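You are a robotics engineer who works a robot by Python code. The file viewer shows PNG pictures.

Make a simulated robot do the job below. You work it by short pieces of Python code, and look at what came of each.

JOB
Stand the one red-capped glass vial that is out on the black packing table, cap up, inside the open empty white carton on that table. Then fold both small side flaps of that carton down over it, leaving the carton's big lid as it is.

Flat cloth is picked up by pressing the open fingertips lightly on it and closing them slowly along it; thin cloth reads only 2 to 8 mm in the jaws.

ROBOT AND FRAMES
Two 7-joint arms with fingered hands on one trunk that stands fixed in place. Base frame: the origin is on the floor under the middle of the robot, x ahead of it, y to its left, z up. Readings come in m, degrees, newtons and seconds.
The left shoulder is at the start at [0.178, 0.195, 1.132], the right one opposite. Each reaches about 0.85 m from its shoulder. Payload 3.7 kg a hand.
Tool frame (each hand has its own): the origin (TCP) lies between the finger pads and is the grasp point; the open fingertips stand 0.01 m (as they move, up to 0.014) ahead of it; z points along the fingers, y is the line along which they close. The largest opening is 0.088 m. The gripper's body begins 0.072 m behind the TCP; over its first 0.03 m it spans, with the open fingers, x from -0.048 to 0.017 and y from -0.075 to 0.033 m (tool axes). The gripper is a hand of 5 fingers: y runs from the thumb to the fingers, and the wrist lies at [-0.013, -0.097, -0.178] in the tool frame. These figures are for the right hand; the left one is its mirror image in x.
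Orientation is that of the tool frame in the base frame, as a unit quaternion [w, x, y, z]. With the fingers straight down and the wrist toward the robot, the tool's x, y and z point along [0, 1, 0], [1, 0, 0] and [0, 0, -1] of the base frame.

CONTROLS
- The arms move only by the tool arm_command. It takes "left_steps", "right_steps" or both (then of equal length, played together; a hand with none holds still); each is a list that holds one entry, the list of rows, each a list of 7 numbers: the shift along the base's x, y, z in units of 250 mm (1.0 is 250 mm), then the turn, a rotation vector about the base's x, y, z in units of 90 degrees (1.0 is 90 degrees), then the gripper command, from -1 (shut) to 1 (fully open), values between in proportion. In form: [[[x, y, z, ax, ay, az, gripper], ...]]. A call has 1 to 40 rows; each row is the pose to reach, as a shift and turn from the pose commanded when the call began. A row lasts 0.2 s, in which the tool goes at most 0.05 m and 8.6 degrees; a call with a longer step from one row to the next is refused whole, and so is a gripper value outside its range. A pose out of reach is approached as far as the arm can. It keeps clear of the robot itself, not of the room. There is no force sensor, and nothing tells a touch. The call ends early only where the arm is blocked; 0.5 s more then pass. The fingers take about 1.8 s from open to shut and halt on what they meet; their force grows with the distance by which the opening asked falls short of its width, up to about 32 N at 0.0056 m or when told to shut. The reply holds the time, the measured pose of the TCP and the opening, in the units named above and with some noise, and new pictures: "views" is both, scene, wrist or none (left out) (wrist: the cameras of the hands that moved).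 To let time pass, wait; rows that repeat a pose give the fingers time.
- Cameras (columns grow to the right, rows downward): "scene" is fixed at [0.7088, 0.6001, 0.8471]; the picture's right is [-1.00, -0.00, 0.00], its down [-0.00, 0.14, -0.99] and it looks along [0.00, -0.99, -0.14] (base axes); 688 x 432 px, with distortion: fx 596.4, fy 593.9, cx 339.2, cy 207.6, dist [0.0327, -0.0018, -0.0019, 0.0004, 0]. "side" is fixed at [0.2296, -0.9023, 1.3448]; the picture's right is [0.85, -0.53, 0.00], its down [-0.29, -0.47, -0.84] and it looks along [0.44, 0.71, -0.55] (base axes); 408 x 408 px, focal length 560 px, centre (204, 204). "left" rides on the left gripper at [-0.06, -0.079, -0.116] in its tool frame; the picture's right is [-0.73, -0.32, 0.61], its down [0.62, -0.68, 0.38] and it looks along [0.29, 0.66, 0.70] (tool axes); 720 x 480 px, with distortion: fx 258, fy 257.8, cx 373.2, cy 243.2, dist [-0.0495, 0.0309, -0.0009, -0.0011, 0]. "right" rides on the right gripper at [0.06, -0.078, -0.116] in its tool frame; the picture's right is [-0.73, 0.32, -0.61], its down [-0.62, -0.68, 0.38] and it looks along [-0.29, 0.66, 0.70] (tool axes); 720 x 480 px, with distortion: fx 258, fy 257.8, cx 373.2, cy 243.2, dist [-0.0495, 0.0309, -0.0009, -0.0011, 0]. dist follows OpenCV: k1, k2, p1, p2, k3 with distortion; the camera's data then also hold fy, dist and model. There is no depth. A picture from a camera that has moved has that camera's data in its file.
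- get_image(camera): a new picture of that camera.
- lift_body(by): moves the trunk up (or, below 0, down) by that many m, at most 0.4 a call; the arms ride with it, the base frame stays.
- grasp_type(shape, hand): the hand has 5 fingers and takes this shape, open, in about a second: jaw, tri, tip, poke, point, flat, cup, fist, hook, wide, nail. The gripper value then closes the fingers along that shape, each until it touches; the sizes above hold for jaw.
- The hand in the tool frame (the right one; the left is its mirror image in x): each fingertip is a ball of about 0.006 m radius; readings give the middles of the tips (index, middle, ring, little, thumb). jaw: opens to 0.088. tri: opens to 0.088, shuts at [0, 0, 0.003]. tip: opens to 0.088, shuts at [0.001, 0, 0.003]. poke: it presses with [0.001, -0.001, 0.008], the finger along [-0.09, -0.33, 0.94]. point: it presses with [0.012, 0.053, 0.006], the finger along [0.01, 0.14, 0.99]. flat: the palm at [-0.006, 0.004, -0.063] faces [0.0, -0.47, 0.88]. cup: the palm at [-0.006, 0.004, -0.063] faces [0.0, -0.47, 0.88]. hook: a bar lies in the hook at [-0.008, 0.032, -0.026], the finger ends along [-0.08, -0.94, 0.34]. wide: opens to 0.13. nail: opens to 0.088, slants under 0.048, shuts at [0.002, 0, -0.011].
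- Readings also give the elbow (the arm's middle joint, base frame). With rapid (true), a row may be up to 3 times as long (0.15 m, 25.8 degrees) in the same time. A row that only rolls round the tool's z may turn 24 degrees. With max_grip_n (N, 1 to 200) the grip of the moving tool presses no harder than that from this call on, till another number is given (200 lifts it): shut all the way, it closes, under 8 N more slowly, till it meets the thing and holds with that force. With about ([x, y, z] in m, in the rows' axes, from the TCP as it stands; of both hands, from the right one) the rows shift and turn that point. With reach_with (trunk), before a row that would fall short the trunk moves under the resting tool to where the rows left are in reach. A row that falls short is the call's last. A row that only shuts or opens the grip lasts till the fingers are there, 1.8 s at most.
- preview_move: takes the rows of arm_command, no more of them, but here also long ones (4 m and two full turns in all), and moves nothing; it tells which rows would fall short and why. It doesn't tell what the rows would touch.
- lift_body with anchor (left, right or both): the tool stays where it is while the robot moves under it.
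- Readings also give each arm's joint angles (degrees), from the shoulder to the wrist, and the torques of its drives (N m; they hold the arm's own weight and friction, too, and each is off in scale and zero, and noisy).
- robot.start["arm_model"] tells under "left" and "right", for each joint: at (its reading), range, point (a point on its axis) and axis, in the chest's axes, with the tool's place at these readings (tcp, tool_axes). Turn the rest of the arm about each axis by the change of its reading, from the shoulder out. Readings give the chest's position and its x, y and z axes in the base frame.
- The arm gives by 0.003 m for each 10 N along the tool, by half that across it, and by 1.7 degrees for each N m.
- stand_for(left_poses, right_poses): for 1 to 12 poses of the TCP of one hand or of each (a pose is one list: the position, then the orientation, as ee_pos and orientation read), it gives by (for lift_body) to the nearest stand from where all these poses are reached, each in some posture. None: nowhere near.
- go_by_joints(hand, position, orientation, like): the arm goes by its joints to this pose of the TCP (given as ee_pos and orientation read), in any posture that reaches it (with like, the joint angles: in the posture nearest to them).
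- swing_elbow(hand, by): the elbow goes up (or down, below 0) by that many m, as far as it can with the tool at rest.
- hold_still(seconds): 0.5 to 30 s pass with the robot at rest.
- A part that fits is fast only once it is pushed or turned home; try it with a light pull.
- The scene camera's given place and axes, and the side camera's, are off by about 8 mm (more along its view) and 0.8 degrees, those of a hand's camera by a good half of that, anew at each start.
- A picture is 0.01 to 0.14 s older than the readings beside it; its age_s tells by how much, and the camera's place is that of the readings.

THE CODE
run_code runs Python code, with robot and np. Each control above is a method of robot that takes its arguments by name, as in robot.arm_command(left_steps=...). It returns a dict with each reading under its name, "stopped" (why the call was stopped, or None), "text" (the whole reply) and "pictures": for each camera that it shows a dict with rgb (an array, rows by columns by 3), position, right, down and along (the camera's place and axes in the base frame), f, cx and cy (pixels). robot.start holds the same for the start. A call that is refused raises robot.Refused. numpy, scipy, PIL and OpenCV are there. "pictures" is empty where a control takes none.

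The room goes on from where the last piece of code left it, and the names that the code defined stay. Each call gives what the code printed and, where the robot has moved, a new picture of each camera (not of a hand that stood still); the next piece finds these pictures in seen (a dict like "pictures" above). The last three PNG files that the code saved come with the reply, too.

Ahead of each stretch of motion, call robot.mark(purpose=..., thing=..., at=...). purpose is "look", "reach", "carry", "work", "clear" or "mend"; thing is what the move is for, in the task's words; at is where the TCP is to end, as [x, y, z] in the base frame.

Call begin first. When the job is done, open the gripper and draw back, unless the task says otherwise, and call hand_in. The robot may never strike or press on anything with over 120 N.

Request:
begin()

```text
The code runs in /workdir/runs/start0.
t: 0.0
left_ee_pos: [0.5958, 0.0584, 0.9089]
left_orientation: [0.0, 0.707, 0.707, 0.0]
left_opening: 0.0875
left_shape: jaw
left_fingertips: [[-0.0053, 0.0489, 0.0015], [0.0095, 0.0491, 0.0035], [0.0224, 0.0498, -0.0006], [0.0364, 0.0482, -0.0161], [-0.0002, -0.0495, 0.0009]]
left_joint angles: [56.8, 10.8, -32.7, 125.6, 6.4, -114.7, 36.5]
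left_joint torques: [12.87, -0.43, 2.56, 4.34, -0.23, 0.4, 0.07]
left_elbow: [0.366, 0.2409, 0.8649]
right_ee_pos: [0.487, -0.3343, 0.7673]
right_orientation: [-0.001, 0.707, 0.707, 0.0]
right_opening: 0.0878
right_shape: jaw
right_fingertips: [[0.0043, 0.0492, 0.0023], [-0.0087, 0.0498, 0.0027], [-0.0232, 0.0503, 0.0], [-0.0361, 0.0475, -0.0163], [0.0, -0.0508, 0.0014]]
right_joint angles: [-3.2, 48.9, 11.1, 131.0, 32.5, -63.0, 26.5]
right_joint torques: [2.64, 12.88, 3.71, 2.58, -0.07, 0.61, -0.01]
right_elbow: [0.0998, -0.4527, 0.9327]
trunk travel left (down, up): [-0.155, 0.26]
chest position: [0.1606, -0.0001, 1.1409]
chest axes: [[0.9016, 0.0, -0.4327], [0.0, 1.0, 0.0], [0.4327, 0.0, 0.9016]]
at 0 s; pictures: scene, right, left, side
```

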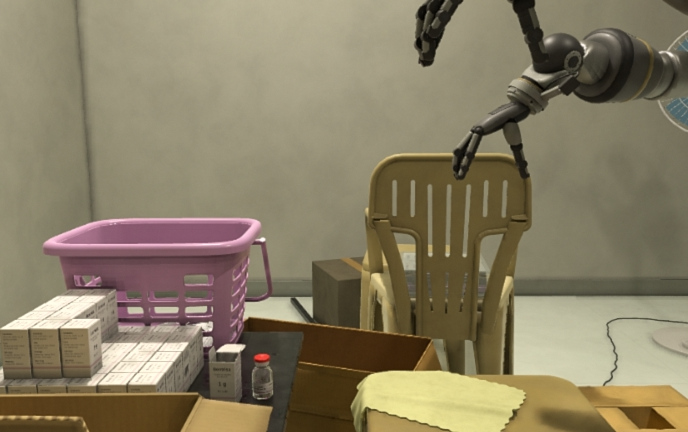

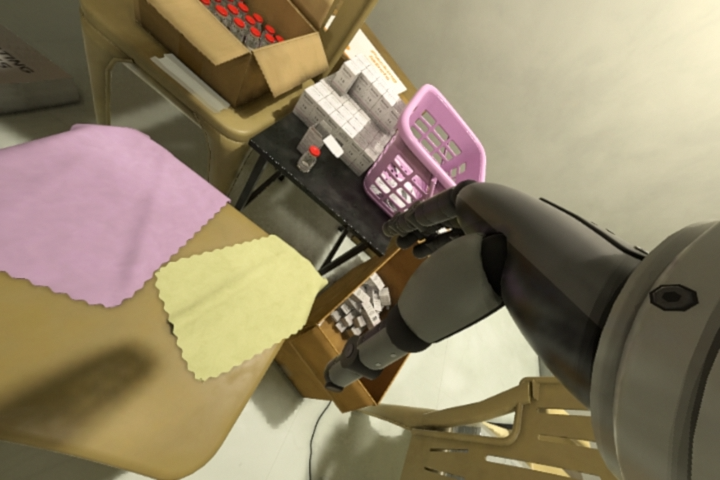

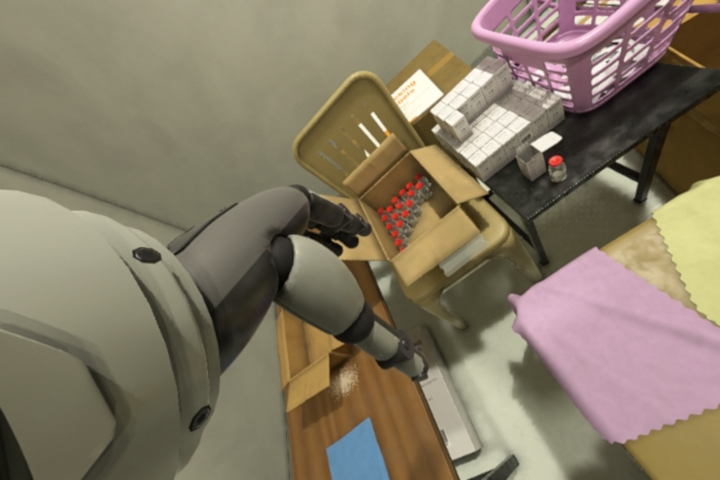

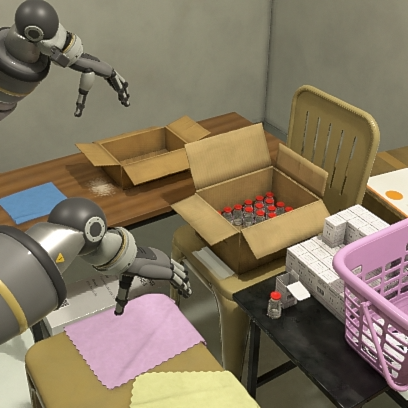

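```python
import numpy as np, cv2
from PIL import Image
S=robot.start
print(S.keys())
for k,p in S['pictures'].items():
    print(k,{a:(b if a!='rgb' else b.shape) for a,b in p.items()})
print(S['arm_model'])
def crop(p,box,s,name):
    im=Image.fromarray(p['rgb']).crop(box); im=im.resize((im.width*s,im.height*s),Image.BICUBIC); im.save(name)
P=S['pictures']
crop(P['scene'],(190,325,300,415),9,'a.png')
crop(P['left'],(495,115,595,195),10,'b.png')
crop(P['right'],(275,105,365,185),10,'c.png')
```

```text
dict_keys(['stopped', 'text', 't', 'left_ee_pos', 'left_orientation', 'left_opening', 'left_shape', 'left_fingertips', 'left_joint angles', 'left_joint torques', 'left_elbow', 'right_ee_pos', 'right_orientation', 'right_opening', 'right_shape', 'right_fingertips', 'right_joint angles', 'right_joint torques', 'right_elbow', 'trunk travel left (down, up)', 'chest position', 'chest axes', 'pictures', 'arm_model'])
scene {'position': array([0.7088, 0.6001, 0.8471]), 'right': array([-1.    , -0.0014,  0.    ]), 'down': array([-2.000e-04,  1.417e-01, -9.899e-01]), 'along': array([ 0.0014, -0.9899, -0.1417]), 'f': 596.4, 'cx': 339.2, 'cy': 207.6, 'fy': 593.9, 'dist': array([ 0.0327, -0.0018, -0.0019,  0.0004,  0.    ]), 'model': 'radial', 'age_s': 0.134, 'rgb': (432, 688, 3)}
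right {'position': array([ 0.4092, -0.2739,  0.8858]), 'right': array([ 0.323 , -0.7252,  0.6081]), 'down': array([-0.6802, -0.6246, -0.3836]), 'along': array([ 0.658 , -0.2898, -0.695 ]), 'f': 258.0, 'cx': 373.2, 'cy': 243.2, 'fy': 257.8, 'dist': array([-0.0495,  0.0309, -0.0009, -0.0011,  0.    ]), 'model': 'radial', 'age_s': 0.12, 'rgb': (480, 720, 3)}
left {'position': array([ 5.1540e-01, -9.0000e-04,  1.0256e+00]), 'right': array([-0.324 , -0.7256, -0.607 ]), 'down': array([-0.6811,  0.6242, -0.3827]), 'along': array([ 0.6566,  0.2895, -0.6965]), 'f': 258.0, 'cx': 373.2, 'cy': 243.2, 'fy': 257.8, 'dist': array([-0.0495,  0.0309, -0.0009, -0.0011,  0.    ]), 'model': 'radial', 'age_s': 0.131, 'rgb': (480, 720, 3)}
side {'position': array([ 0.2296, -0.9023,  1.3448]), 'right': array([ 0.8497, -0.5272,  0.    ]), 'down': array([-0.2896, -0.4667, -0.8357]), 'along': array([ 0.4406,  0.7101, -0.5492]), 'f': 560.5, 'cx': 204.0, 'cy': 204.0, 'age_s': 0.112, 'rgb': (408, 408, 3)}
{'left': {'at': [56.77, 10.77, -32.7, 125.64, 6.4, -114.7, 36.49], 'range': [[-66.0, 170.0], [-23.0, 147.0], [-147.0, 147.0], [2.0, 144.0], [-164.0, 164.0], [-115.0, 115.0], [-172.0, 172.0]], 'point': [[0.02, 0.125, 0.0], [0.02, 0.195, 0.0], [0.102, 0.2137, -0.0537], [0.3099, 0.2413, -0.1597], [0.3359, 0.1834, -0.0788], [0.3286, 0.0706, 0.0968], [0.3774, 0.0706, 0.0715]], 'axis': [[0.0, -1.0, 0.0], [0.548, 0.0, 0.8365], [-0.8218, -0.1869, 0.5383], [-0.1645, -0.8267, -0.5381], [0.0354, 0.5402, -0.8408], [-0.2734, -0.804, -0.5281], [-0.8881, 0.0001, 0.4596]], 'slides': [False, False, False, False, False, False, False], 'tcp': [0.4928, 0.058, -0.0216], 'tool_axes': [[0.0001, 1.0, -0.0001], [0.9016, -0.0001, 0.4327], [0.4327, -0.0001, -0.9016]]}, 'right': {'at': [-3.17, 48.91, 11.11, 130.97, 32.51, -63.02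, 26.55], 'range': [[-66.0, 170.0], [-23.0, 147.0], [-147.0, 147.0], [2.0, 144.0], [-164.0, 164.0], [-115.0, 115.0], [-172.0, 172.0]], 'point': [[0.02, -0.125, 0.0], [0.02, -0.195, 0.0], [0.0164, -0.2703, -0.0655], [0.0375, -0.4496, -0.2157], [0.1318, -0.43, -0.1797], [0.2926, -0.3468, -0.0755], [0.3414, -0.3468, -0.1009]], 'axis': [[0.0, -1.0, 0.0], [-0.9985, 0.0, 0.0553], [-0.0364, -0.7537, -0.6562], [-0.1514, -0.6449, 0.7491], [0.7697, 0.3986, 0.4987], [0.2057, -0.8943, 0.3974], [0.8878, -0.0003, -0.4603]], 'slides': [False, False, False, False, False, False, False], 'tcp': [0.4568, -0.3342, -0.1941], 'tool_axes': [[0.0, 1.0, -0.0006], [0.9019, 0.0002, 0.432], [0.432, -0.0006, -0.9019]]}}
at 0 s; pictures: a.png, b.png, c.png
```

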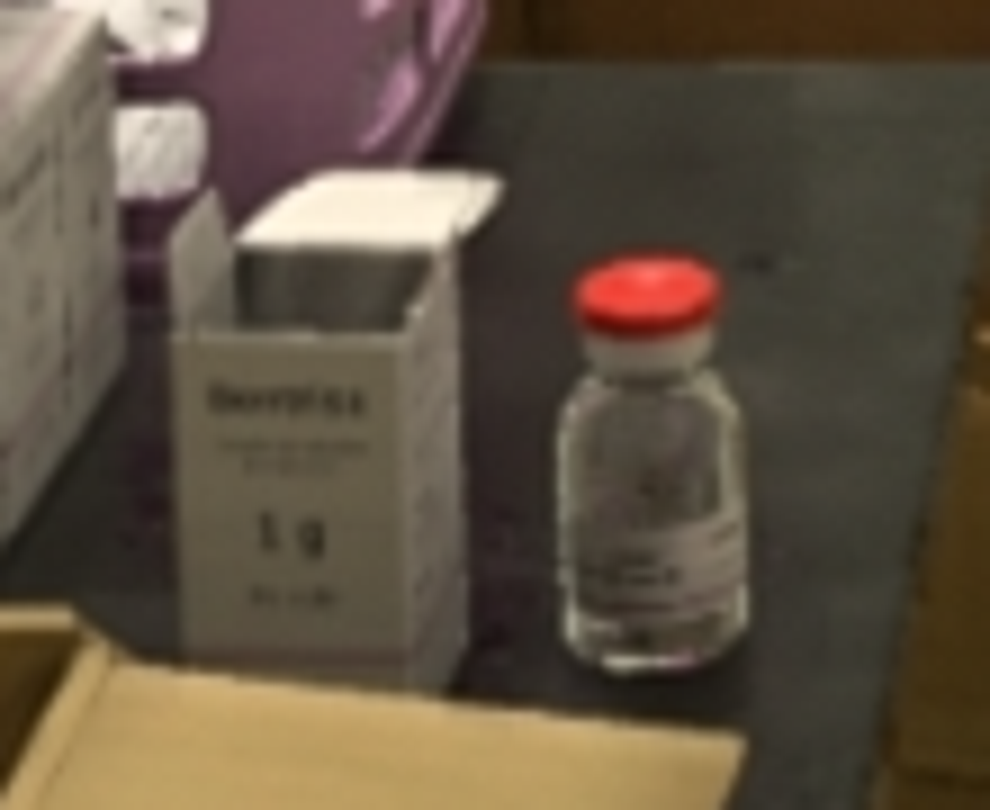

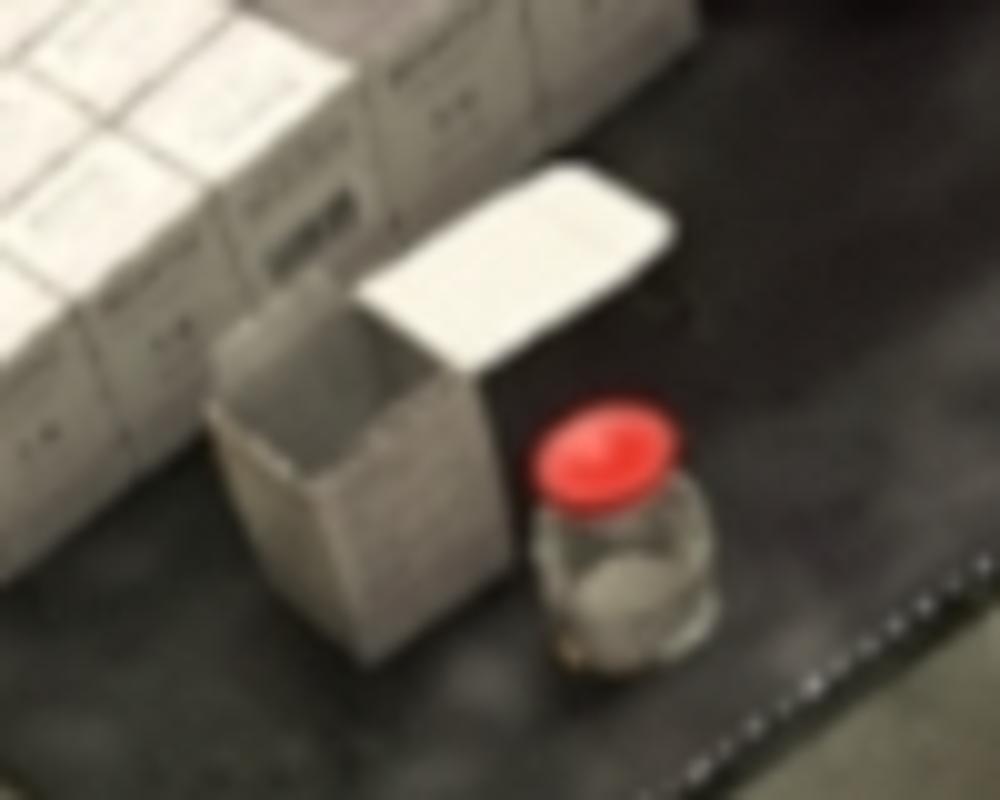

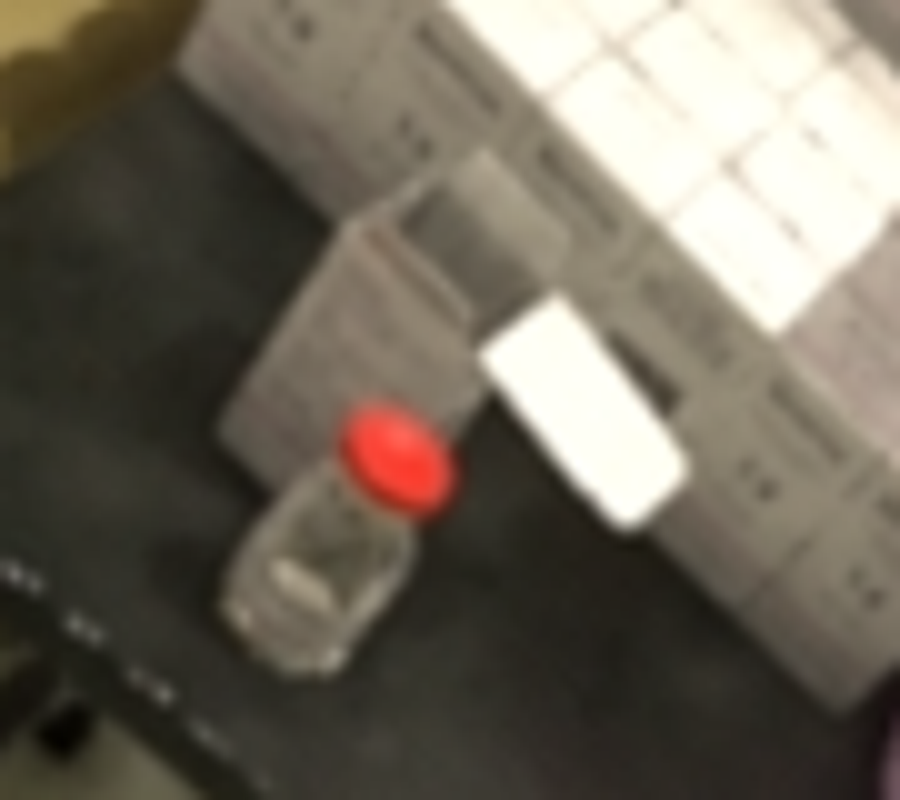

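```python
crop(P['side'],(255,260,325,330),12,'a.png')
def ray(p,uv):
    K=np.array([[p['f'],0,p['cx']],[0,p.get('fy',p['f']),p['cy']],[0,0,1.]])
    d=p.get('dist',np.zeros(5))
    xy=cv2.undistortPointsIter(np.array([[uv]],float),K,np.array(d,float),None,None,(3,100,1e-10))[0,0]
    v=xy[0]*p['right']+xy[1]*p['down']+p['along']
    return np.array(p['position']),v/np.linalg.norm(v)
def proj(p,X):
    X=np.atleast_2d(X)-p['position']
    c=np.stack([X@p['right'],X@p['down'],X@p['along']],1)
    K=np.array([[p['f'],0,p['cx']],[0,p.get('fy',p['f']),p['cy']],[0,0,1.]])
    return cv2.projectPoints(c,np.zeros(3),np.zeros(3),K,np.array(p.get('dist',np.zeros(5)),float))[0][:,0]
def tri(obs):
    A=np.zeros((3,3));b=np.zeros(3)
    for p,uv in obs:
        o,v=ray(p,uv);M=np.eye(3)-np.outer(v,v);A+=M;b+=M@o
    X=np.linalg.solve(A,b)
    return X,[np.round(proj(p,X)[0]-uv,1) for p,uv in obs]
def onz(p,uv,z):
    o,v=ray(p,uv);return o+v*(z-o[2])/v[2]
def redc(p,box):
    a=p['rgb'][box[1]:box[3],box[0]:box[2]].astype(int)
    m=(a[...,0]>140)&(a[...,0]-a[...,1]>80)&(a[...,0]-a[...,2]>80)
    ys,xs=np.nonzero(m);return np.array([xs.mean()+box[0],ys.mean()+box[1]]),m.sum()
caps={'scene':redc(P['scene'],(245,345,280,370)),'left':redc(P['left'],(540,145,570,175)),'right':redc(P['right'],(300,140,330,165)),'side':redc(P['side'],(265,285,285,305))}
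print(caps)
print(tri([(P[k],v[0]) for k,v in caps.items()]))
import itertools
for a,b in itertools.combinations(caps,2): print(a,b,tri([(P[k],caps[k][0]) for k in (a,b)]))
```

```text
{'scene': (array([261.45454545, 356.85227273]), np.int64(88)), 'left': (array([555.21100917, 160.51376147]), np.int64(109)), 'right': (array([314.17857143, 150.53571429]), np.int64(84)), 'side': (array([275.3125 , 294.96875]), np.int64(64))}
(array([ 0.83202479, -0.21906673,  0.52114399]), [array([-7.3, -6. ]), array([2.3, 1.7]), array([-3.1,  2.3]), array([-0.6, -0.1])])
scene left (array([ 0.82887308, -0.21713901,  0.51865648]), [array([-5.3, -3.9]), array([2.8, 3.9])])
scene right (array([ 0.82816108, -0.21878144,  0.52084412]), [array([-4.6, -5.7]), array([-4.2,  3.1])])
scene side (array([ 0.82761374, -0.21854639,  0.51640884]), [array([-4.2, -2.7]), array([-2.6,  2.1])])
left right (array([ 0.83796466, -0.21958035,  0.52418655]), [array([-0. , -0.9]), array([-0.8,  0.2])])
left side (array([ 0.83585401, -0.2189638 ,  0.52090393]), [array([0.7, 0.9]), array([ 0.7, -0.7])])
right side (array([ 0.83162144, -0.22238725,  0.52766249]), [array([-0.4,  1.5]), array([ 0.4, -1.4])])
at 0 s; pictures: a.png
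```

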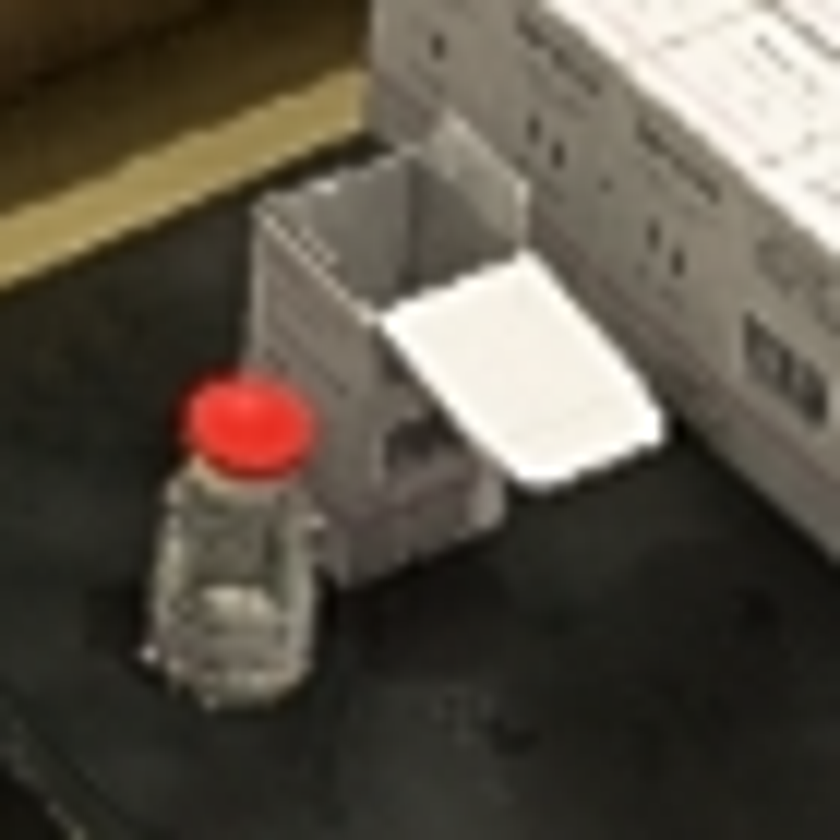

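```python
from scipy.spatial.transform import Rotation as Rot
from scipy.optimize import least_squares
CR={'scene':(190,325,9),'left':(495,115,10),'right':(275,105,10),'side':(255,260,12)}
def cp(k,x,y): a=CR[k]; return np.array([a[0]+x/a[2]-.5,a[1]+y/a[2]-.5])
O={'Tpp':{'scene':(178,335),'left':(210,405),'side':(415,150)},
'Tmp':{'scene':(405,335),'left':(315,485),'right':(338,228),'side':(255,210)},
'Tpm':{'scene':(238,245),'left':(358,292),'right':(555,295),'side':(525,252)},
'Tmm':{'left':(472,372),'right':(480,352),'side':(383,320)},
'Bmp':{'left':(368,665),'right':(218,432)},
'Bmm':{'left':(512,560),'side':(345,588),'scene':(468,640)},
'Fp':{'scene':(172,235),'right':(485,150),'side':(452,115),'left':(215,350)},
'Fm':{'scene':(213,188),'right':(567,238),'side':(527,187),'left':(320,265)},
'Lp':{'scene':(325,172),'left':(570,160),'right':(688,470),'side':(662,435)},
'Lm':{'scene':(503,180),'left':(675,228),'right':(625,530),'side':(540,488)}}
OB={n:{k:cp(k,*v) for k,v in d.items()} for n,d in O.items()}
OB['cap']={k:v[0] for k,v in caps.items()}
def adj(p,e):
    R=Rot.from_rotvec(e[3:]).as_matrix();q=dict(p);q['position']=p['position']+e[:3]
    for a in('right','down','along'):q[a]=R@p[a]
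    return q
names=list(OB);cams=['scene','side','left','right']
X0=np.array([tri([(P[k],uv) for k,uv in OB[n].items()])[0] for n in names])
def res(x):
    E=x[:24].reshape(4,6);X=x[24:].reshape(-1,3);r=[]
    Q={k:adj(P[k],E[i]) for i,k in enumerate(cams)}
    for n,Xi in zip(names,X):
        for k,uv in OB[n].items(): r+=list((proj(Q[k],Xi)[0]-uv)/0.6)
    for i,k in enumerate(cams):
        s=1 if i<2 else .55
        r+=list(E[i,:3]/(0.005*s))+list(E[i,3:]/(np.radians(.5)*s))
    return np.array(r)
so=least_squares(res,np.r_[np.zeros(24),X0.ravel()])
for n,Xi in zip(names,so.x[24:].reshape(-1,3)):print(n,Xi.round(4))
print(so.x[:24].reshape(4,6).round(4),so.cost)
Q={k:adj(P[k],so.x[:24].reshape(4,6)[i]) for i,k in enumerate(cams)}
for q in ([0,.707,.707,0],):
  for pos in ([0.836,-0.22,0.52],[0.885,-0.22,0.53],[0.885,-0.22,0.60]):
    print(robot.stand_for(right_poses=[pos+q])['text'])
```

```text
Tpp [ 0.903  -0.1838  0.5312]
Tmp [ 0.8678 -0.1814  0.5318]
Tpm [ 0.9011 -0.2182  0.5322]
Tmm [ 0.8679 -0.2171  0.5317]
Bmp [ 0.8687 -0.1818  0.4664]
Bmm [ 0.8665 -0.2165  0.4662]
Fp [ 0.9047 -0.1898  0.5442]
Fm [ 0.9037 -0.2136  0.5434]
Lp [ 0.8962 -0.2631  0.5268]
Lm [ 0.8671 -0.2616  0.5259]
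cap [ 0.8365 -0.2197  0.5229]
[[ 0.0042 -0.0013  0.0033 -0.0072 -0.0089  0.0097]
 [ 0.0005  0.0002  0.0004  0.0013 -0.0018 -0.0021]
 [-0.0006  0.0001  0.0004 -0.0009  0.0011  0.0001]
 [-0.0008  0.0003 -0.0015  0.0001  0.0033  0.0005]] 7.477833235374858
by: -0.1
by: None
by: -0.1
at 0 s; pictures: scene, side
```

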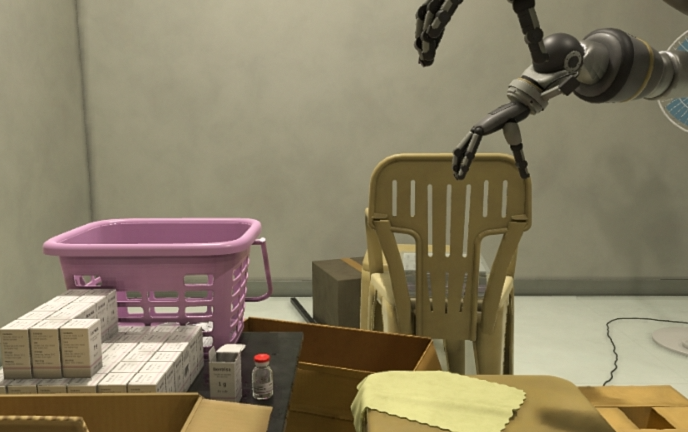

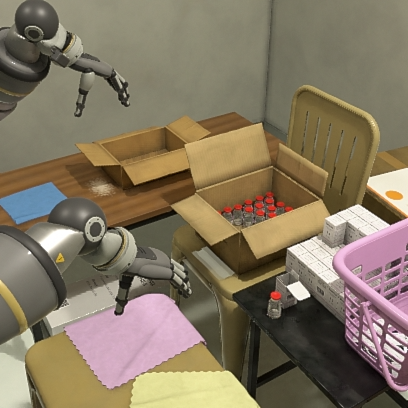

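```python
crop(P['scene'],(0,200,340,432),4,'a.png')
crop(P['left'],(420,0,720,240),4,'b.png')
crop(P['right'],(240,30,500,280),4,'c.png')
```

```text
at 0 s; pictures: a.png, b.png, c.png
```

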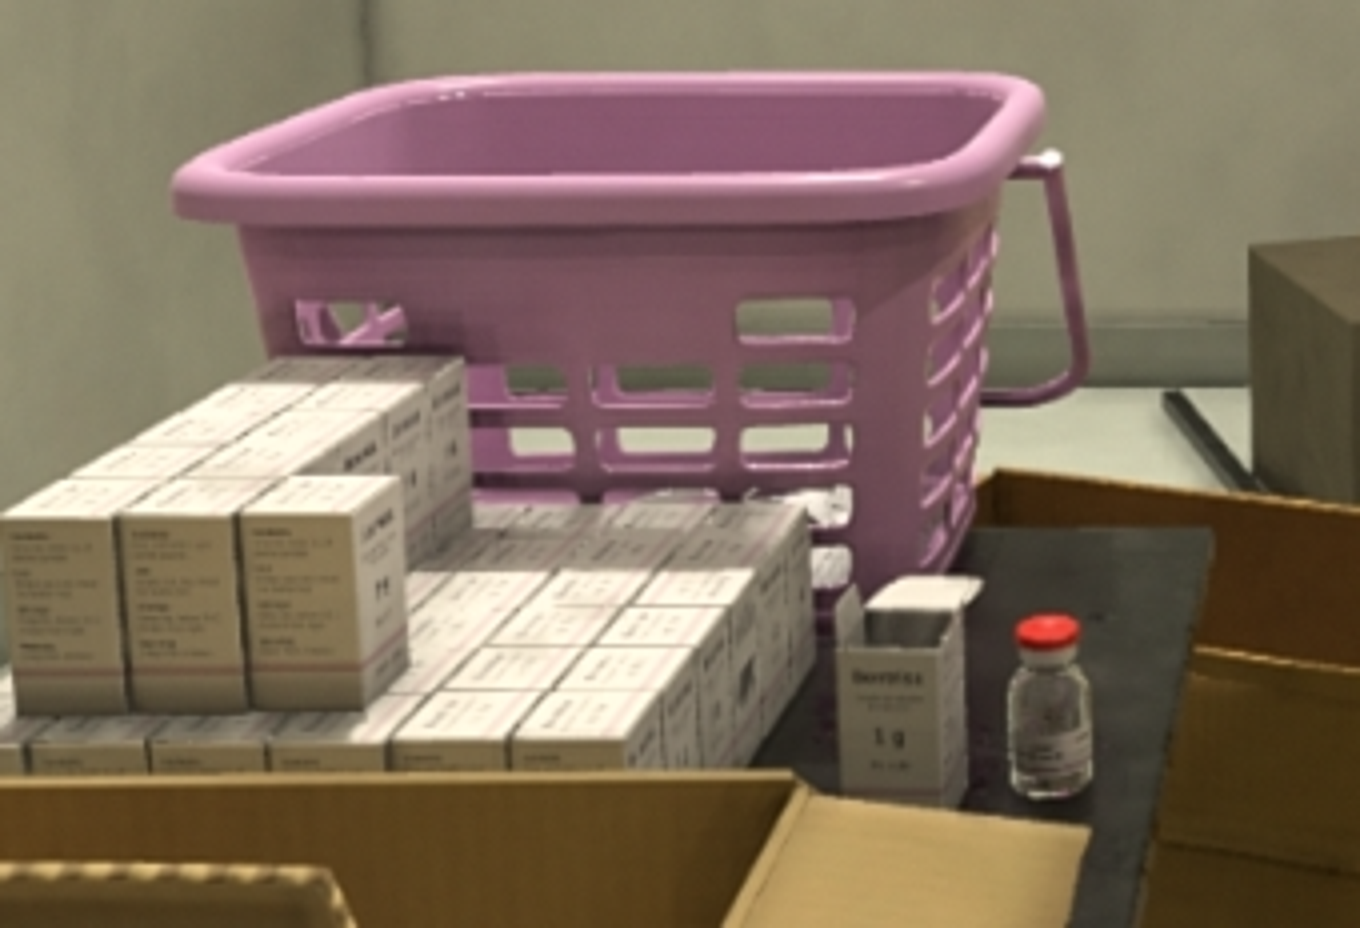

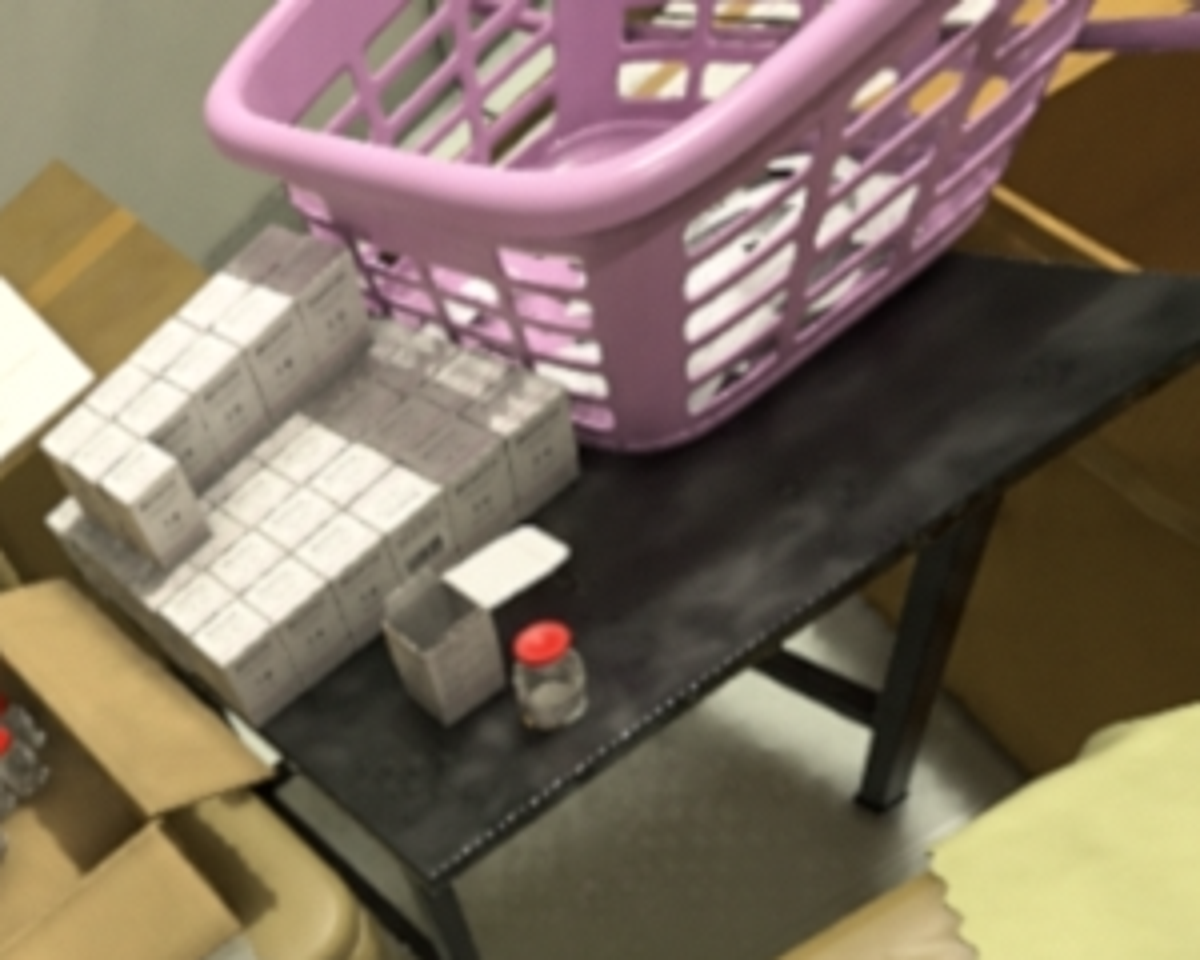

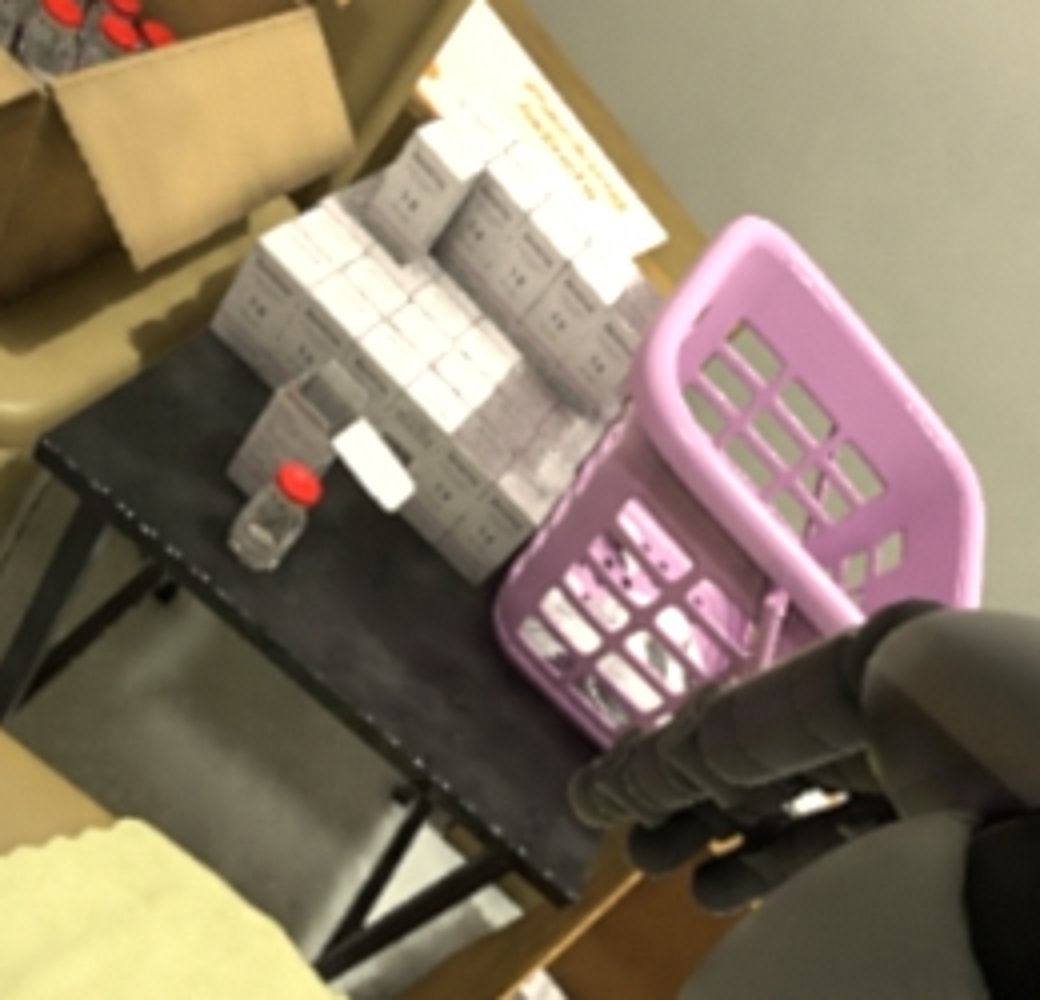

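```python
CR={'scene':(0,200,4),'left':(420,0,4),'right':(240,30,4),'side':(0,0,1)}
def T(**kw): 
    X,e=tri([(Q[k],cp(k,*v)) for k,v in kw.items()]);return X.round(4),e
print('stack top near-left',T(scene=(628,738),left=(225,672),right=(260,240)))
print('stack top near-right',T(scene=(805,505),left=(568,390),right=(535,528)))
print('2nd layer',T(scene=(357,512),left=(137,497),right=(418,128)))
print('basket corner',T(scene=(945,190),left=(600,205),right=(650,385),side=(340,262)))
print('handle',T(scene=(1050,160),right=(778,598)))
print('table corner',T(left=(432,878),right=(38,440)))
print('flap of big box',T(left=(275,770),right=(355,150)), T(left=(152,815),right=(138,270),scene=(1090,828)))
for uv in [(20,345),(107,345),(30,390),(200,343),(160,298)]: print(uv,onz(Q['side'],uv,0.5).round(3))
print('stool',tri([(Q['right'],(274,235)),(Q['left'],(652,213))]),tri([(Q['right'],(229,200)),(Q['left'],(598,248))]))
def ori(yaw,tilt,roll=0):
    # base pose: fingers down, tool y=+x ; yaw about z ; then tilt forward about base y ; roll about base x
    R0=np.array([[0,1,0],[1,0,0],[0,0,-1.]]).T
    return Rot.from_euler('x',roll,degrees=True)*Rot.from_euler('y',-tilt,degrees=True)*Rot.from_euler('z',yaw,degrees=True)*Rot.from_matrix(R0)
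def wq(R): q=R.as_quat();return [float(q[3]),*map(float,q[:3])]
for hand in('right','left'):
  for yaw in (-90,-45,0,45,90):
    out=[]
    for t in (0,5,10,15,20,30,40,50):
        r=robot.stand_for(**{hand+'_poses':[[0.885,-0.2,0.537]+wq(ori(yaw,t))]})
        out.append((t,r.get('by')))
    print(hand,yaw,out)
```

```text
stack top near-left (array([ 0.9532, -0.1145,  0.5308]), [array([ 0.2, -0.3]), array([-0.4, -1. ]), array([-1.1,  0.6])])
stack top near-right (array([ 0.9482, -0.3296,  0.53  ]), [array([1.1, 1.5]), array([-0.3, -0.7]), array([ 0.4, -0.5])])
2nd layer (array([ 1.0426, -0.138 ,  0.5987]), [array([ 1.2, -1.4]), array([-1.7,  0.7]), array([0.3, 1.9])])
basket corner (array([ 0.8953, -0.3174,  0.6624]), [array([-5.3,  1.5]), array([ 5.1, -3.9]), array([0.3, 2.1]), array([-3.8, -2.1])])
handle (array([ 0.8611, -0.4264,  0.6553]), [array([0.1, 0.2]), array([ 0.2, -0.1])])
table corner (array([ 0.7979, -0.115 ,  0.4655]), [array([0.1, 0.9]), array([ 1. , -0.2])])
flap of big box (array([ 0.838 , -0.118 ,  0.6331]), [array([  7.7, -29.3]), array([-32.6,  -4.9])]) (array([ 0.8439, -0.0633,  0.5432]), [array([26.1,  2.3]), array([-20.4, -17.2]), array([-36.1, -14.8])])
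(20, 345) [ 0.332 -0.048  0.5  ]
(107, 345) [ 0.479 -0.139  0.5  ]
(30, 390) [ 0.316 -0.165  0.5  ]
(200, 343) [ 0.639 -0.232  0.5  ]
(160, 298) [ 0.633 -0.075  0.5  ]
stool (array([ 0.68835822, -0.26861847,  0.41924655]), [array([ 0.5, -0.2]), array([0.1, 0.6])]) (array([ 0.68451284, -0.16746847,  0.42602671]), [array([ 0.2, -0. ]), array([0. , 0.2])])
right -90 [(0, None), (5, None), (10, None), (15, None), (20, None), (30, None), (40, None), (50, None)]
right -45 [(0, None), (5, None), (10, None), (15, None), (20, -0.1), (30, -0.1), (40, -0.1), (50, None)]
right 0 [(0, None), (5, -0.1), (10, -0.1), (15, -0.1), (20, -0.1), (30, -0.1), (40, -0.1), (50, None)]
right 45 [(0, None), (5, None), (10, None), (15, None), (20, None), (30, None), (40, None), (50, None)]
right 90 [(0, None), (5, None), (10, None), (15, None), (20, None), (30, None), (40, None), (50, None)]
left -90 [(0, None), (5, None), (10, None), (15, None), (20, None), (30, None), (40, None), (50, None)]
left -45 [(0, None), (5, None), (10, None), (15, None), (20, None), (30, None), (40, None), (50, None)]
left 0 [(0, None), (5, None), (10, None), (15, None), (20, None), (30, None), (40, None), (50, None)]
left 45 [(0, None), (5, None), (10, None), (15, None), (20, None), (30, None), (40, None), (50, None)]
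left 90 [(0, None), (5, None), (10, None), (15, None), (20, None), (30, None), (40, None), (50, None)]
at 0 s; pictures: scene, side
```

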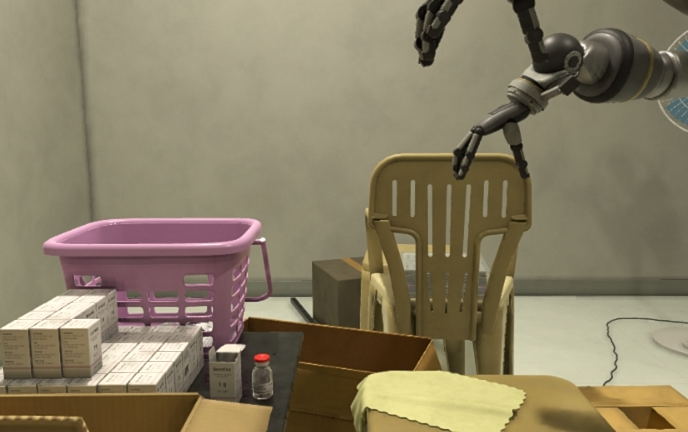

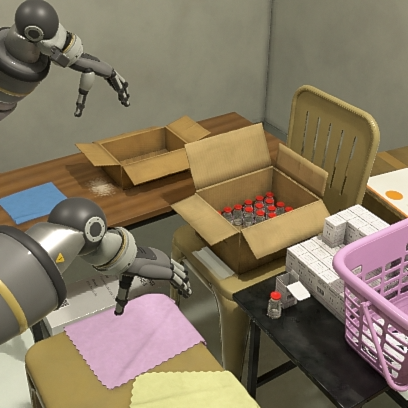

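```python
def Rq(q): return Rot.from_quat([q[1],q[2],q[3],q[0]])
p0=np.array(S['right_ee_pos']);R0=Rq(S['right_orientation'])
for yaw,t in [(-90,30),(-90,45),(90,30),(90,45),(0,0),(-60,35)]:
    row=list((np.array([0.885,-0.2,0.537])-p0)/.25)+list((ori(yaw,t)*R0.inv()).as_rotvec()/(np.pi/2))+[0]
    r=robot.preview_move(right_steps=[[row]])
    print(yaw,t,r['text'])
for yaw in (-90,90):
  for t in (20,30,40,50,60,70):
    print(yaw,t,[(x,robot.stand_for(right_poses=[[x,-0.2,0.537]+wq(ori(yaw,t))]).get('by')) for x in (0.80,0.82,0.84,0.86,0.87,0.88)])
```

```text
-90 30 right hand would fall short: row 1 (row 1: the arm is stretched; short by 0.105 m and 20.0 degrees; the last pose is in reach with the trunk moved by -0.15 m; with reach_with the robot looks for a place from which the rows are in reach)
right fingertips at the last pose, as now bent (base frame): [[0.891, -0.249, 0.539], [0.879, -0.25, 0.531], [0.866, -0.25, 0.526], [0.846, -0.248, 0.534], [0.886, -0.15, 0.537]]
-90 45 right hand would fall short: row 1 (row 1: the arm is stretched; short by 0.097 m and 20.0 degrees; the last pose is in reach with the trunk moved by -0.15 m; with reach_with the robot looks for a place from which the rows are in reach)
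right fingertips at the last pose, as now bent (base frame): [[0.891, -0.249, 0.54], [0.881, -0.25, 0.529], [0.869, -0.25, 0.522], [0.849, -0.248, 0.524], [0.886, -0.15, 0.537]]
90 30 right hand would fall short: row 1 (row 1: the arm is stretched; short by 0.124 m and 24.0 degrees; the last pose is in reach with the trunk moved by -0.15 m; with reach_with the robot looks for a place from which the rows are in reach)
right fingertips at the last pose, as now bent (base frame): [[0.882, -0.151, 0.534], [0.895, -0.15, 0.54], [0.906, -0.15, 0.549], [0.909, -0.152, 0.57], [0.886, -0.25, 0.537]]
90 45 right hand would fall short: row 1 (row 1: the arm is stretched; short by 0.11 m and 22.0 degrees; the last pose is in reach with the trunk moved by -0.15 m; with reach_with the robot looks for a place from which the rows are in reach)
right fingertips at the last pose, as now bent (base frame): [[0.883, -0.151, 0.533], [0.894, -0.15, 0.542], [0.902, -0.15, 0.554], [0.9, -0.152, 0.575], [0.886, -0.25, 0.537]]
0 0 right hand would fall short: row 1 (row 1: the arm is stretched; short by 0.102 m and 0.0 degrees; the last pose is in reach with the trunk moved by -0.15 m; with reach_with the robot looks for a place from which the rows are in reach)
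right fingertips at the last pose, as now bent (base frame): [[0.935, -0.195, 0.536], [0.936, -0.209, 0.535], [0.936, -0.223, 0.538], [0.934, -0.236, 0.554], [0.836, -0.2, 0.537]]
-60 35 right hand would fall short: row 1 (row 1: the arm is stretched; short by 0.093 m and 13.0 degrees; the last pose is in reach with the trunk moved by -0.15 m; with reach_with the robot looks for a place from which the rows are in reach)
right fingertips at the last pose, as now bent (base frame): [[0.91, -0.24, 0.553], [0.901, -0.248, 0.545], [0.89, -0.255, 0.541], [0.871, -0.259, 0.547], [0.866, -0.157, 0.523]]
-90 20 [(0.8, -0.1), (0.82, -0.1), (0.84, None), (0.86, None), (0.87, None), (0.88, None)]
-90 30 [(0.8, -0.1), (0.82, -0.1), (0.84, -0.1), (0.86, None), (0.87, None), (0.88, None)]
-90 40 [(0.8, -0.1), (0.82, -0.1), (0.84, -0.1), (0.86, -0.1), (0.87, None), (0.88, None)]
-90 50 [(0.8, -0.1), (0.82, -0.1), (0.84, -0.1), (0.86, -0.1), (0.87, None), (0.88, None)]
-90 60 [(0.8, -0.1), (0.82, -0.1), (0.84, -0.1), (0.86, None), (0.87, None), (0.88, None)]
-90 70 [(0.8, -0.1), (0.82, -0.1), (0.84, -0.1), (0.86, None), (0.87, None), (0.88, None)]
90 20 [(0.8, -0.1), (0.82, None), (0.84, None), (0.86, None), (0.87, None), (0.88, None)]
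90 30 [(0.8, -0.1), (0.82, -0.1), (0.84, None), (0.86, None), (0.87, None), (0.88, None)]
90 40 [(0.8, -0.1), (0.82, -0.1), (0.84, -0.1), (0.86, None), (0.87, None), (0.88, None)]
90 50 [(0.8, -0.1), (0.82, -0.1), (0.84, -0.1), (0.86, -0.1), (0.87, None), (0.88, None)]
90 60 [(0.8, -0.1), (0.82, -0.1), (0.84, -0.1), (0.86, -0.1), (0.87, None), (0.88, None)]
90 70 [(0.8, -0.1), (0.82, -0.1), (0.84, -0.1), (0.86, None), (0.87, None), (0.88, None)]
at 0 s; pictures: scene, side
```

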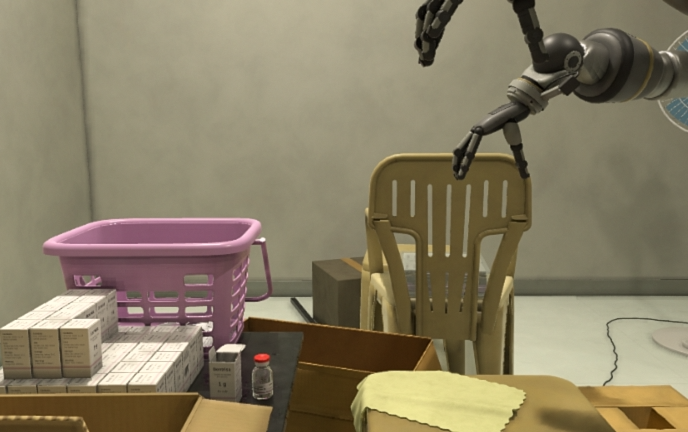

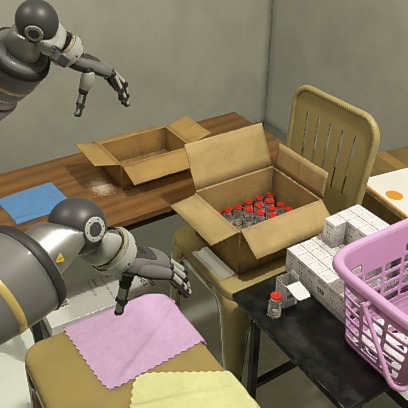

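```python
robot.mark(purpose="reach",thing="red-capped glass vial",at=[0.487,-0.334,0.617])
r=robot.lift_body(by=-0.15);print(r['text'])
r=robot.grasp_type(shape='tip',hand='right');print(r['text'])
last=r
```

```text
t: 2.4
left_ee_pos: [0.5945, 0.0564, 0.7554]
left_orientation: [-0.004, 0.707, 0.708, -0.002]
left_opening: 0.0875
left_shape: jaw
left_fingertips: [[-0.0053, 0.0489, 0.0015], [0.0095, 0.0491, 0.0035], [0.0224, 0.0498, -0.0006], [0.0364, 0.0482, -0.0161], [-0.0002, -0.0495, 0.0009]]
left_joint angles: [108.7, 33.4, -68.0, 143.8, 34.0, -115.3, 84.8]
left_joint torques: [11.81, 1.6, 4.79, 1.5, -0.49, 0.1, 0.08]
left_elbow: [0.5287, 0.3568, 0.8244]
right_ee_pos: [0.4874, -0.3354, 0.6208]
right_orientation: [-0.001, 0.707, 0.707, -0.001]
right_opening: 0.0878
right_shape: jaw
right_fingertips: [[0.0043, 0.0492, 0.0023], [-0.0087, 0.0498, 0.0027], [-0.0232, 0.0503, 0.0], [-0.0361, 0.0475, -0.0163], [0.0, -0.0508, 0.0014]]
right_joint angles: [-4.3, 41.5, 27.5, 143.4, 31.3, -54.8, 23.3]
right_joint torques: [-2.38, 6.76, 2.93, 2.65, -0.1, 0.7, -0.04]
right_elbow: [0.0912, -0.4266, 0.8205]
trunk travel left (down, up): [-0.005, 0.41]
chest position: [0.268, 0.0, 0.9917]
chest axes: [[0.6105, 0.0, -0.792], [0.0, 1.0, 0.0], [0.792, 0.0, 0.6105]]
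t: 3.3
left_ee_pos: [0.5958, 0.0578, 0.7557]
left_orientation: [-0.005, 0.707, 0.708, -0.002]
left_opening: 0.0875
left_shape: jaw
left_fingertips: [[-0.0053, 0.0489, 0.0015], [0.0095, 0.0491, 0.0035], [0.0224, 0.0498, -0.0006], [0.0364, 0.0482, -0.0161], [-0.0002, -0.0495, 0.0009]]
left_joint angles: [108.6, 33.4, -68.1, 143.8, 34.0, -115.3, 84.8]
left_joint torques: [11.63, 1.88, 5.03, 1.89, -0.45, 0.07, 0.1]
left_elbow: [0.5267, 0.3595, 0.8233]
right_ee_pos: [0.488, -0.3337, 0.6178]
right_orientation: [-0.001, 0.707, 0.707, -0.001]
right_opening: 0.0878
right_shape: tip
right_fingertips: [[0.0017, 0.0489, 0.002], [-0.007, -0.0028, -0.0383], [-0.0211, -0.006, -0.0413], [-0.0312, -0.007, -0.047], [0.0, -0.0508, 0.0014]]
right_joint angles: [-4.3, 41.5, 27.5, 143.3, 31.3, -54.8, 23.3]
right_joint torques: [-3.04, 7.06, 3.03, 2.83, -0.03, 0.57, 0.0]
right_elbow: [0.0923, -0.4262, 0.8177]
trunk travel left (down, up): [-0.005, 0.41]
chest position: [0.2681, 0.0, 0.9916]
chest axes: [[0.6103, 0.0, -0.7922], [0.0, 1.0, 0.0], [0.7922, 0.0, 0.6103]]
at 3 s; pictures: scene, right, left, side
```

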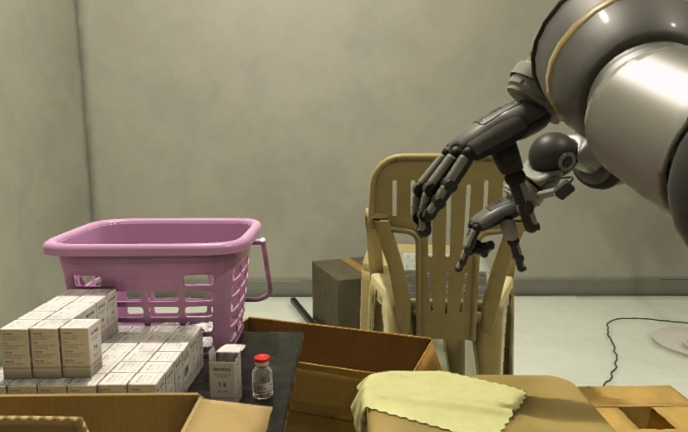

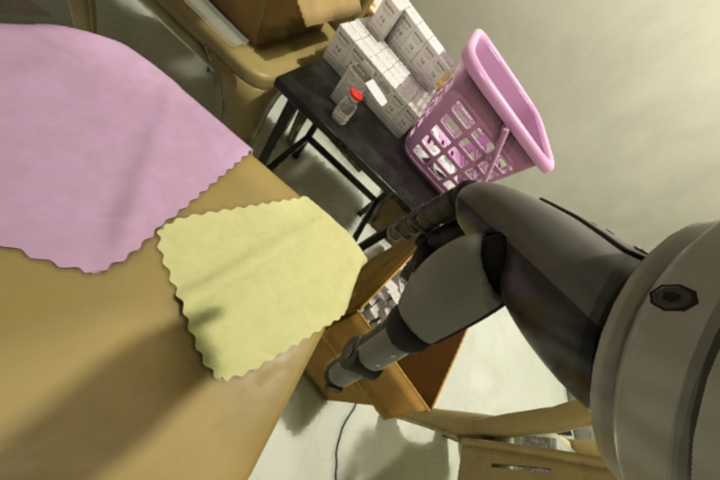

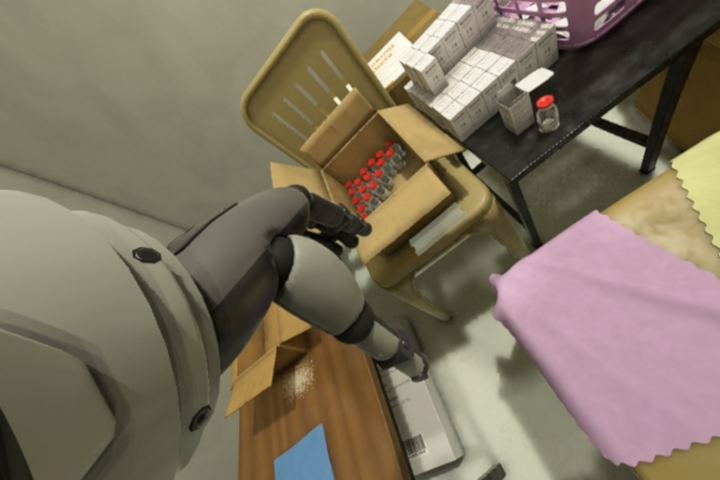

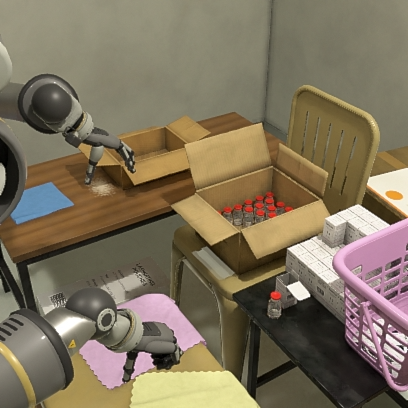

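```python
P1={k:seen[k] for k in seen}
cmd={'p':np.array([0.4875,-0.3340,0.6175]),'R':ori(0,0),'w':0.088}
def gw(w): return float(np.clip(2*w/0.088-1,-1,1))
def mkrows(poses):
    return [[*map(float,(np.array(p)-cmd['p'])/.25),*map(float,(R*cmd['R'].inv()).as_rotvec()/(np.pi/2)),gw(w)] for p,R,w in poses]
def ease(n): 
    s=np.arange(1,n+1)/n; return 0.5*(0.5-0.5*np.cos(np.pi*s))+0.5*s if n>2 else s
def seg(p0,R0,w0,p1,R1,w1,n,via=None):
    out=[];rv=(R1*R0.inv()).as_rotvec();p0=np.array(p0);p1=np.array(p1)
    for s in ease(n):
        p=p0+(p1-p0)*s if via is None else (1-s)**2*p0+2*s*(1-s)*np.array(via)+s*s*p1
        out.append((p,Rot.from_rotvec(rv*s)*R0,w0+(w1-w0)*s))
    return out
def to(p,R=None,w=None,n=5,via=None):
    return seg(cmd['p'],cmd['R'],cmd['w'],p,cmd['R'] if R is None else R,cmd['w'] if w is None else w,n,via)
def show(r):
    print('stopped',r['stopped'],'t',r['t']);print('pos',r['right_ee_pos'],'cmd',cmd['p'].round(4),'roterr',np.degrees((Rq(r['right_orientation'])*cmd['R'].inv()).as_rotvec()).round(2),'open',r['right_opening'])
    print('tips',r['right_fingertips']);print('q',r['right_joint angles'],'elbow',r['right_elbow'],'tau',r['right_joint torques'],'chest',r['chest position'])
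def run(poses,**kw):
    global last
    r=robot.arm_command(right_steps=[mkrows(poses)],**kw)
    cmd['p'],cmd['R'],cmd['w']=np.array(poses[-1][0]),poses[-1][1],poses[-1][2]
    last=r;show(r);return r
RG=ori(90,32)
path=to([0.815,-0.220,0.560],RG,0.046,16,via=[0.70,-0.24,0.62])
print(robot.preview_move(right_steps=[mkrows(path)])['text'])
ext=path+[(np.array(p),RG,0.046) for p in ([0.8365,-0.22,0.52],[0.8365,-0.22,0.62],[0.885,-0.2,0.615],[0.885,-0.2,0.537])]
print(robot.preview_move(right_steps=[mkrows(ext)])['text'])
ext+= [(np.array([0.875,-0.2,0.58]),RG,0.046),(np.array([0.875,-0.2,0.58]),ori(45,16),0.046),(np.array([0.885,-0.2,0.57]),ori(0,0),0.046),(np.array([0.885,-0.2,0.535]),ori(0,0),0.046)]
print(robot.preview_move(right_steps=[mkrows(ext)])['text'])
```

```text
every row is in reach
right fingertips at the last pose, as now bent (base frame): [[0.815, -0.171, 0.558], [0.801, -0.223, 0.597], [0.811, -0.226, 0.607], [0.816, -0.227, 0.617], [0.816, -0.27, 0.56]]
every row is in reach
right fingertips at the last pose, as now bent (base frame): [[0.885, -0.151, 0.535], [0.871, -0.203, 0.574], [0.881, -0.206, 0.584], [0.886, -0.207, 0.594], [0.886, -0.25, 0.537]]
every row is in reach
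right fingertips at the last pose, as now bent (base frame): [[0.934, -0.199, 0.534], [0.882, -0.207, 0.574], [0.879, -0.221, 0.577], [0.878, -0.231, 0.583], [0.835, -0.2, 0.535]]
at 3 s; pictures: scene, side
```

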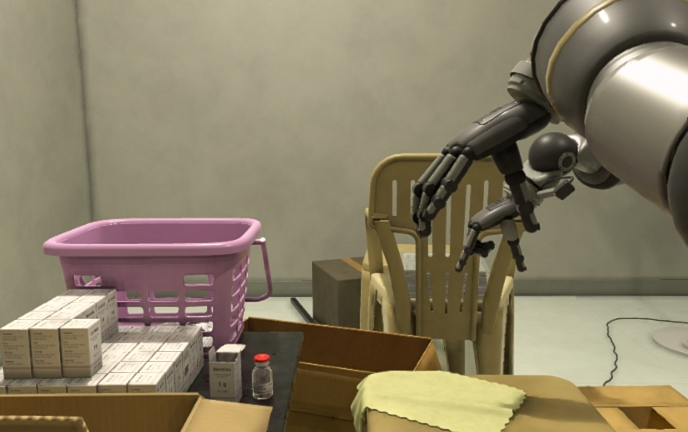

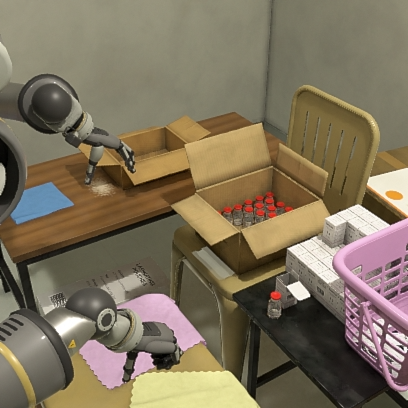

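```python
def avg(cam,n=8):
    ps=[robot.get_image(camera=cam)['pictures'][cam] for i in range(n)]
    p=dict(ps[-1]);p['rgb']=np.mean([q['rgb'].astype(float) for q in ps],0).round().astype(np.uint8)
    for a in('position','right','down','along'):p[a]=np.mean([q[a] for q in ps],0)
    return p
A1={c:avg(c) for c in('scene','side','left','right')}
robot.mark(purpose="reach",thing="red-capped glass vial",at=[0.815,-0.220,0.560])
r=run(path)
A2={c:avg(c) for c in('scene','side','left','right')}
crop(A2['scene'],(170,220,400,420),5,'a.png')
crop(A2['right'],(200,120,520,400),4,'b.png')
crop(A2['left'],(470,0,630,150),7,'c.png')
```

```text
stopped None t 7.0
pos [0.8158, -0.2194, 0.5606] cmd [ 0.815 -0.22   0.56 ] roterr [-0.19 -0.16 -0.17] open 0.0459
tips [[-0.0005, 0.0286, 0.0028], [-0.007, -0.0026, -0.0402], [-0.0211, -0.0062, -0.0473], [-0.0313, -0.0077, -0.0514], [0.0003, -0.0287, 0.0026]]
q [85.6, 42.3, -43.1, 78.5, 85.9, -46.9, -94.9] elbow [0.44, -0.4039, 0.769] tau [14.96, 10.28, 4.1, 2.57, 0.35, 0.56, 0.03] chest [0.2681, 0.0, 0.9916]
at 7 s; pictures: scene, right, side, a.png, b.png, c.png
```

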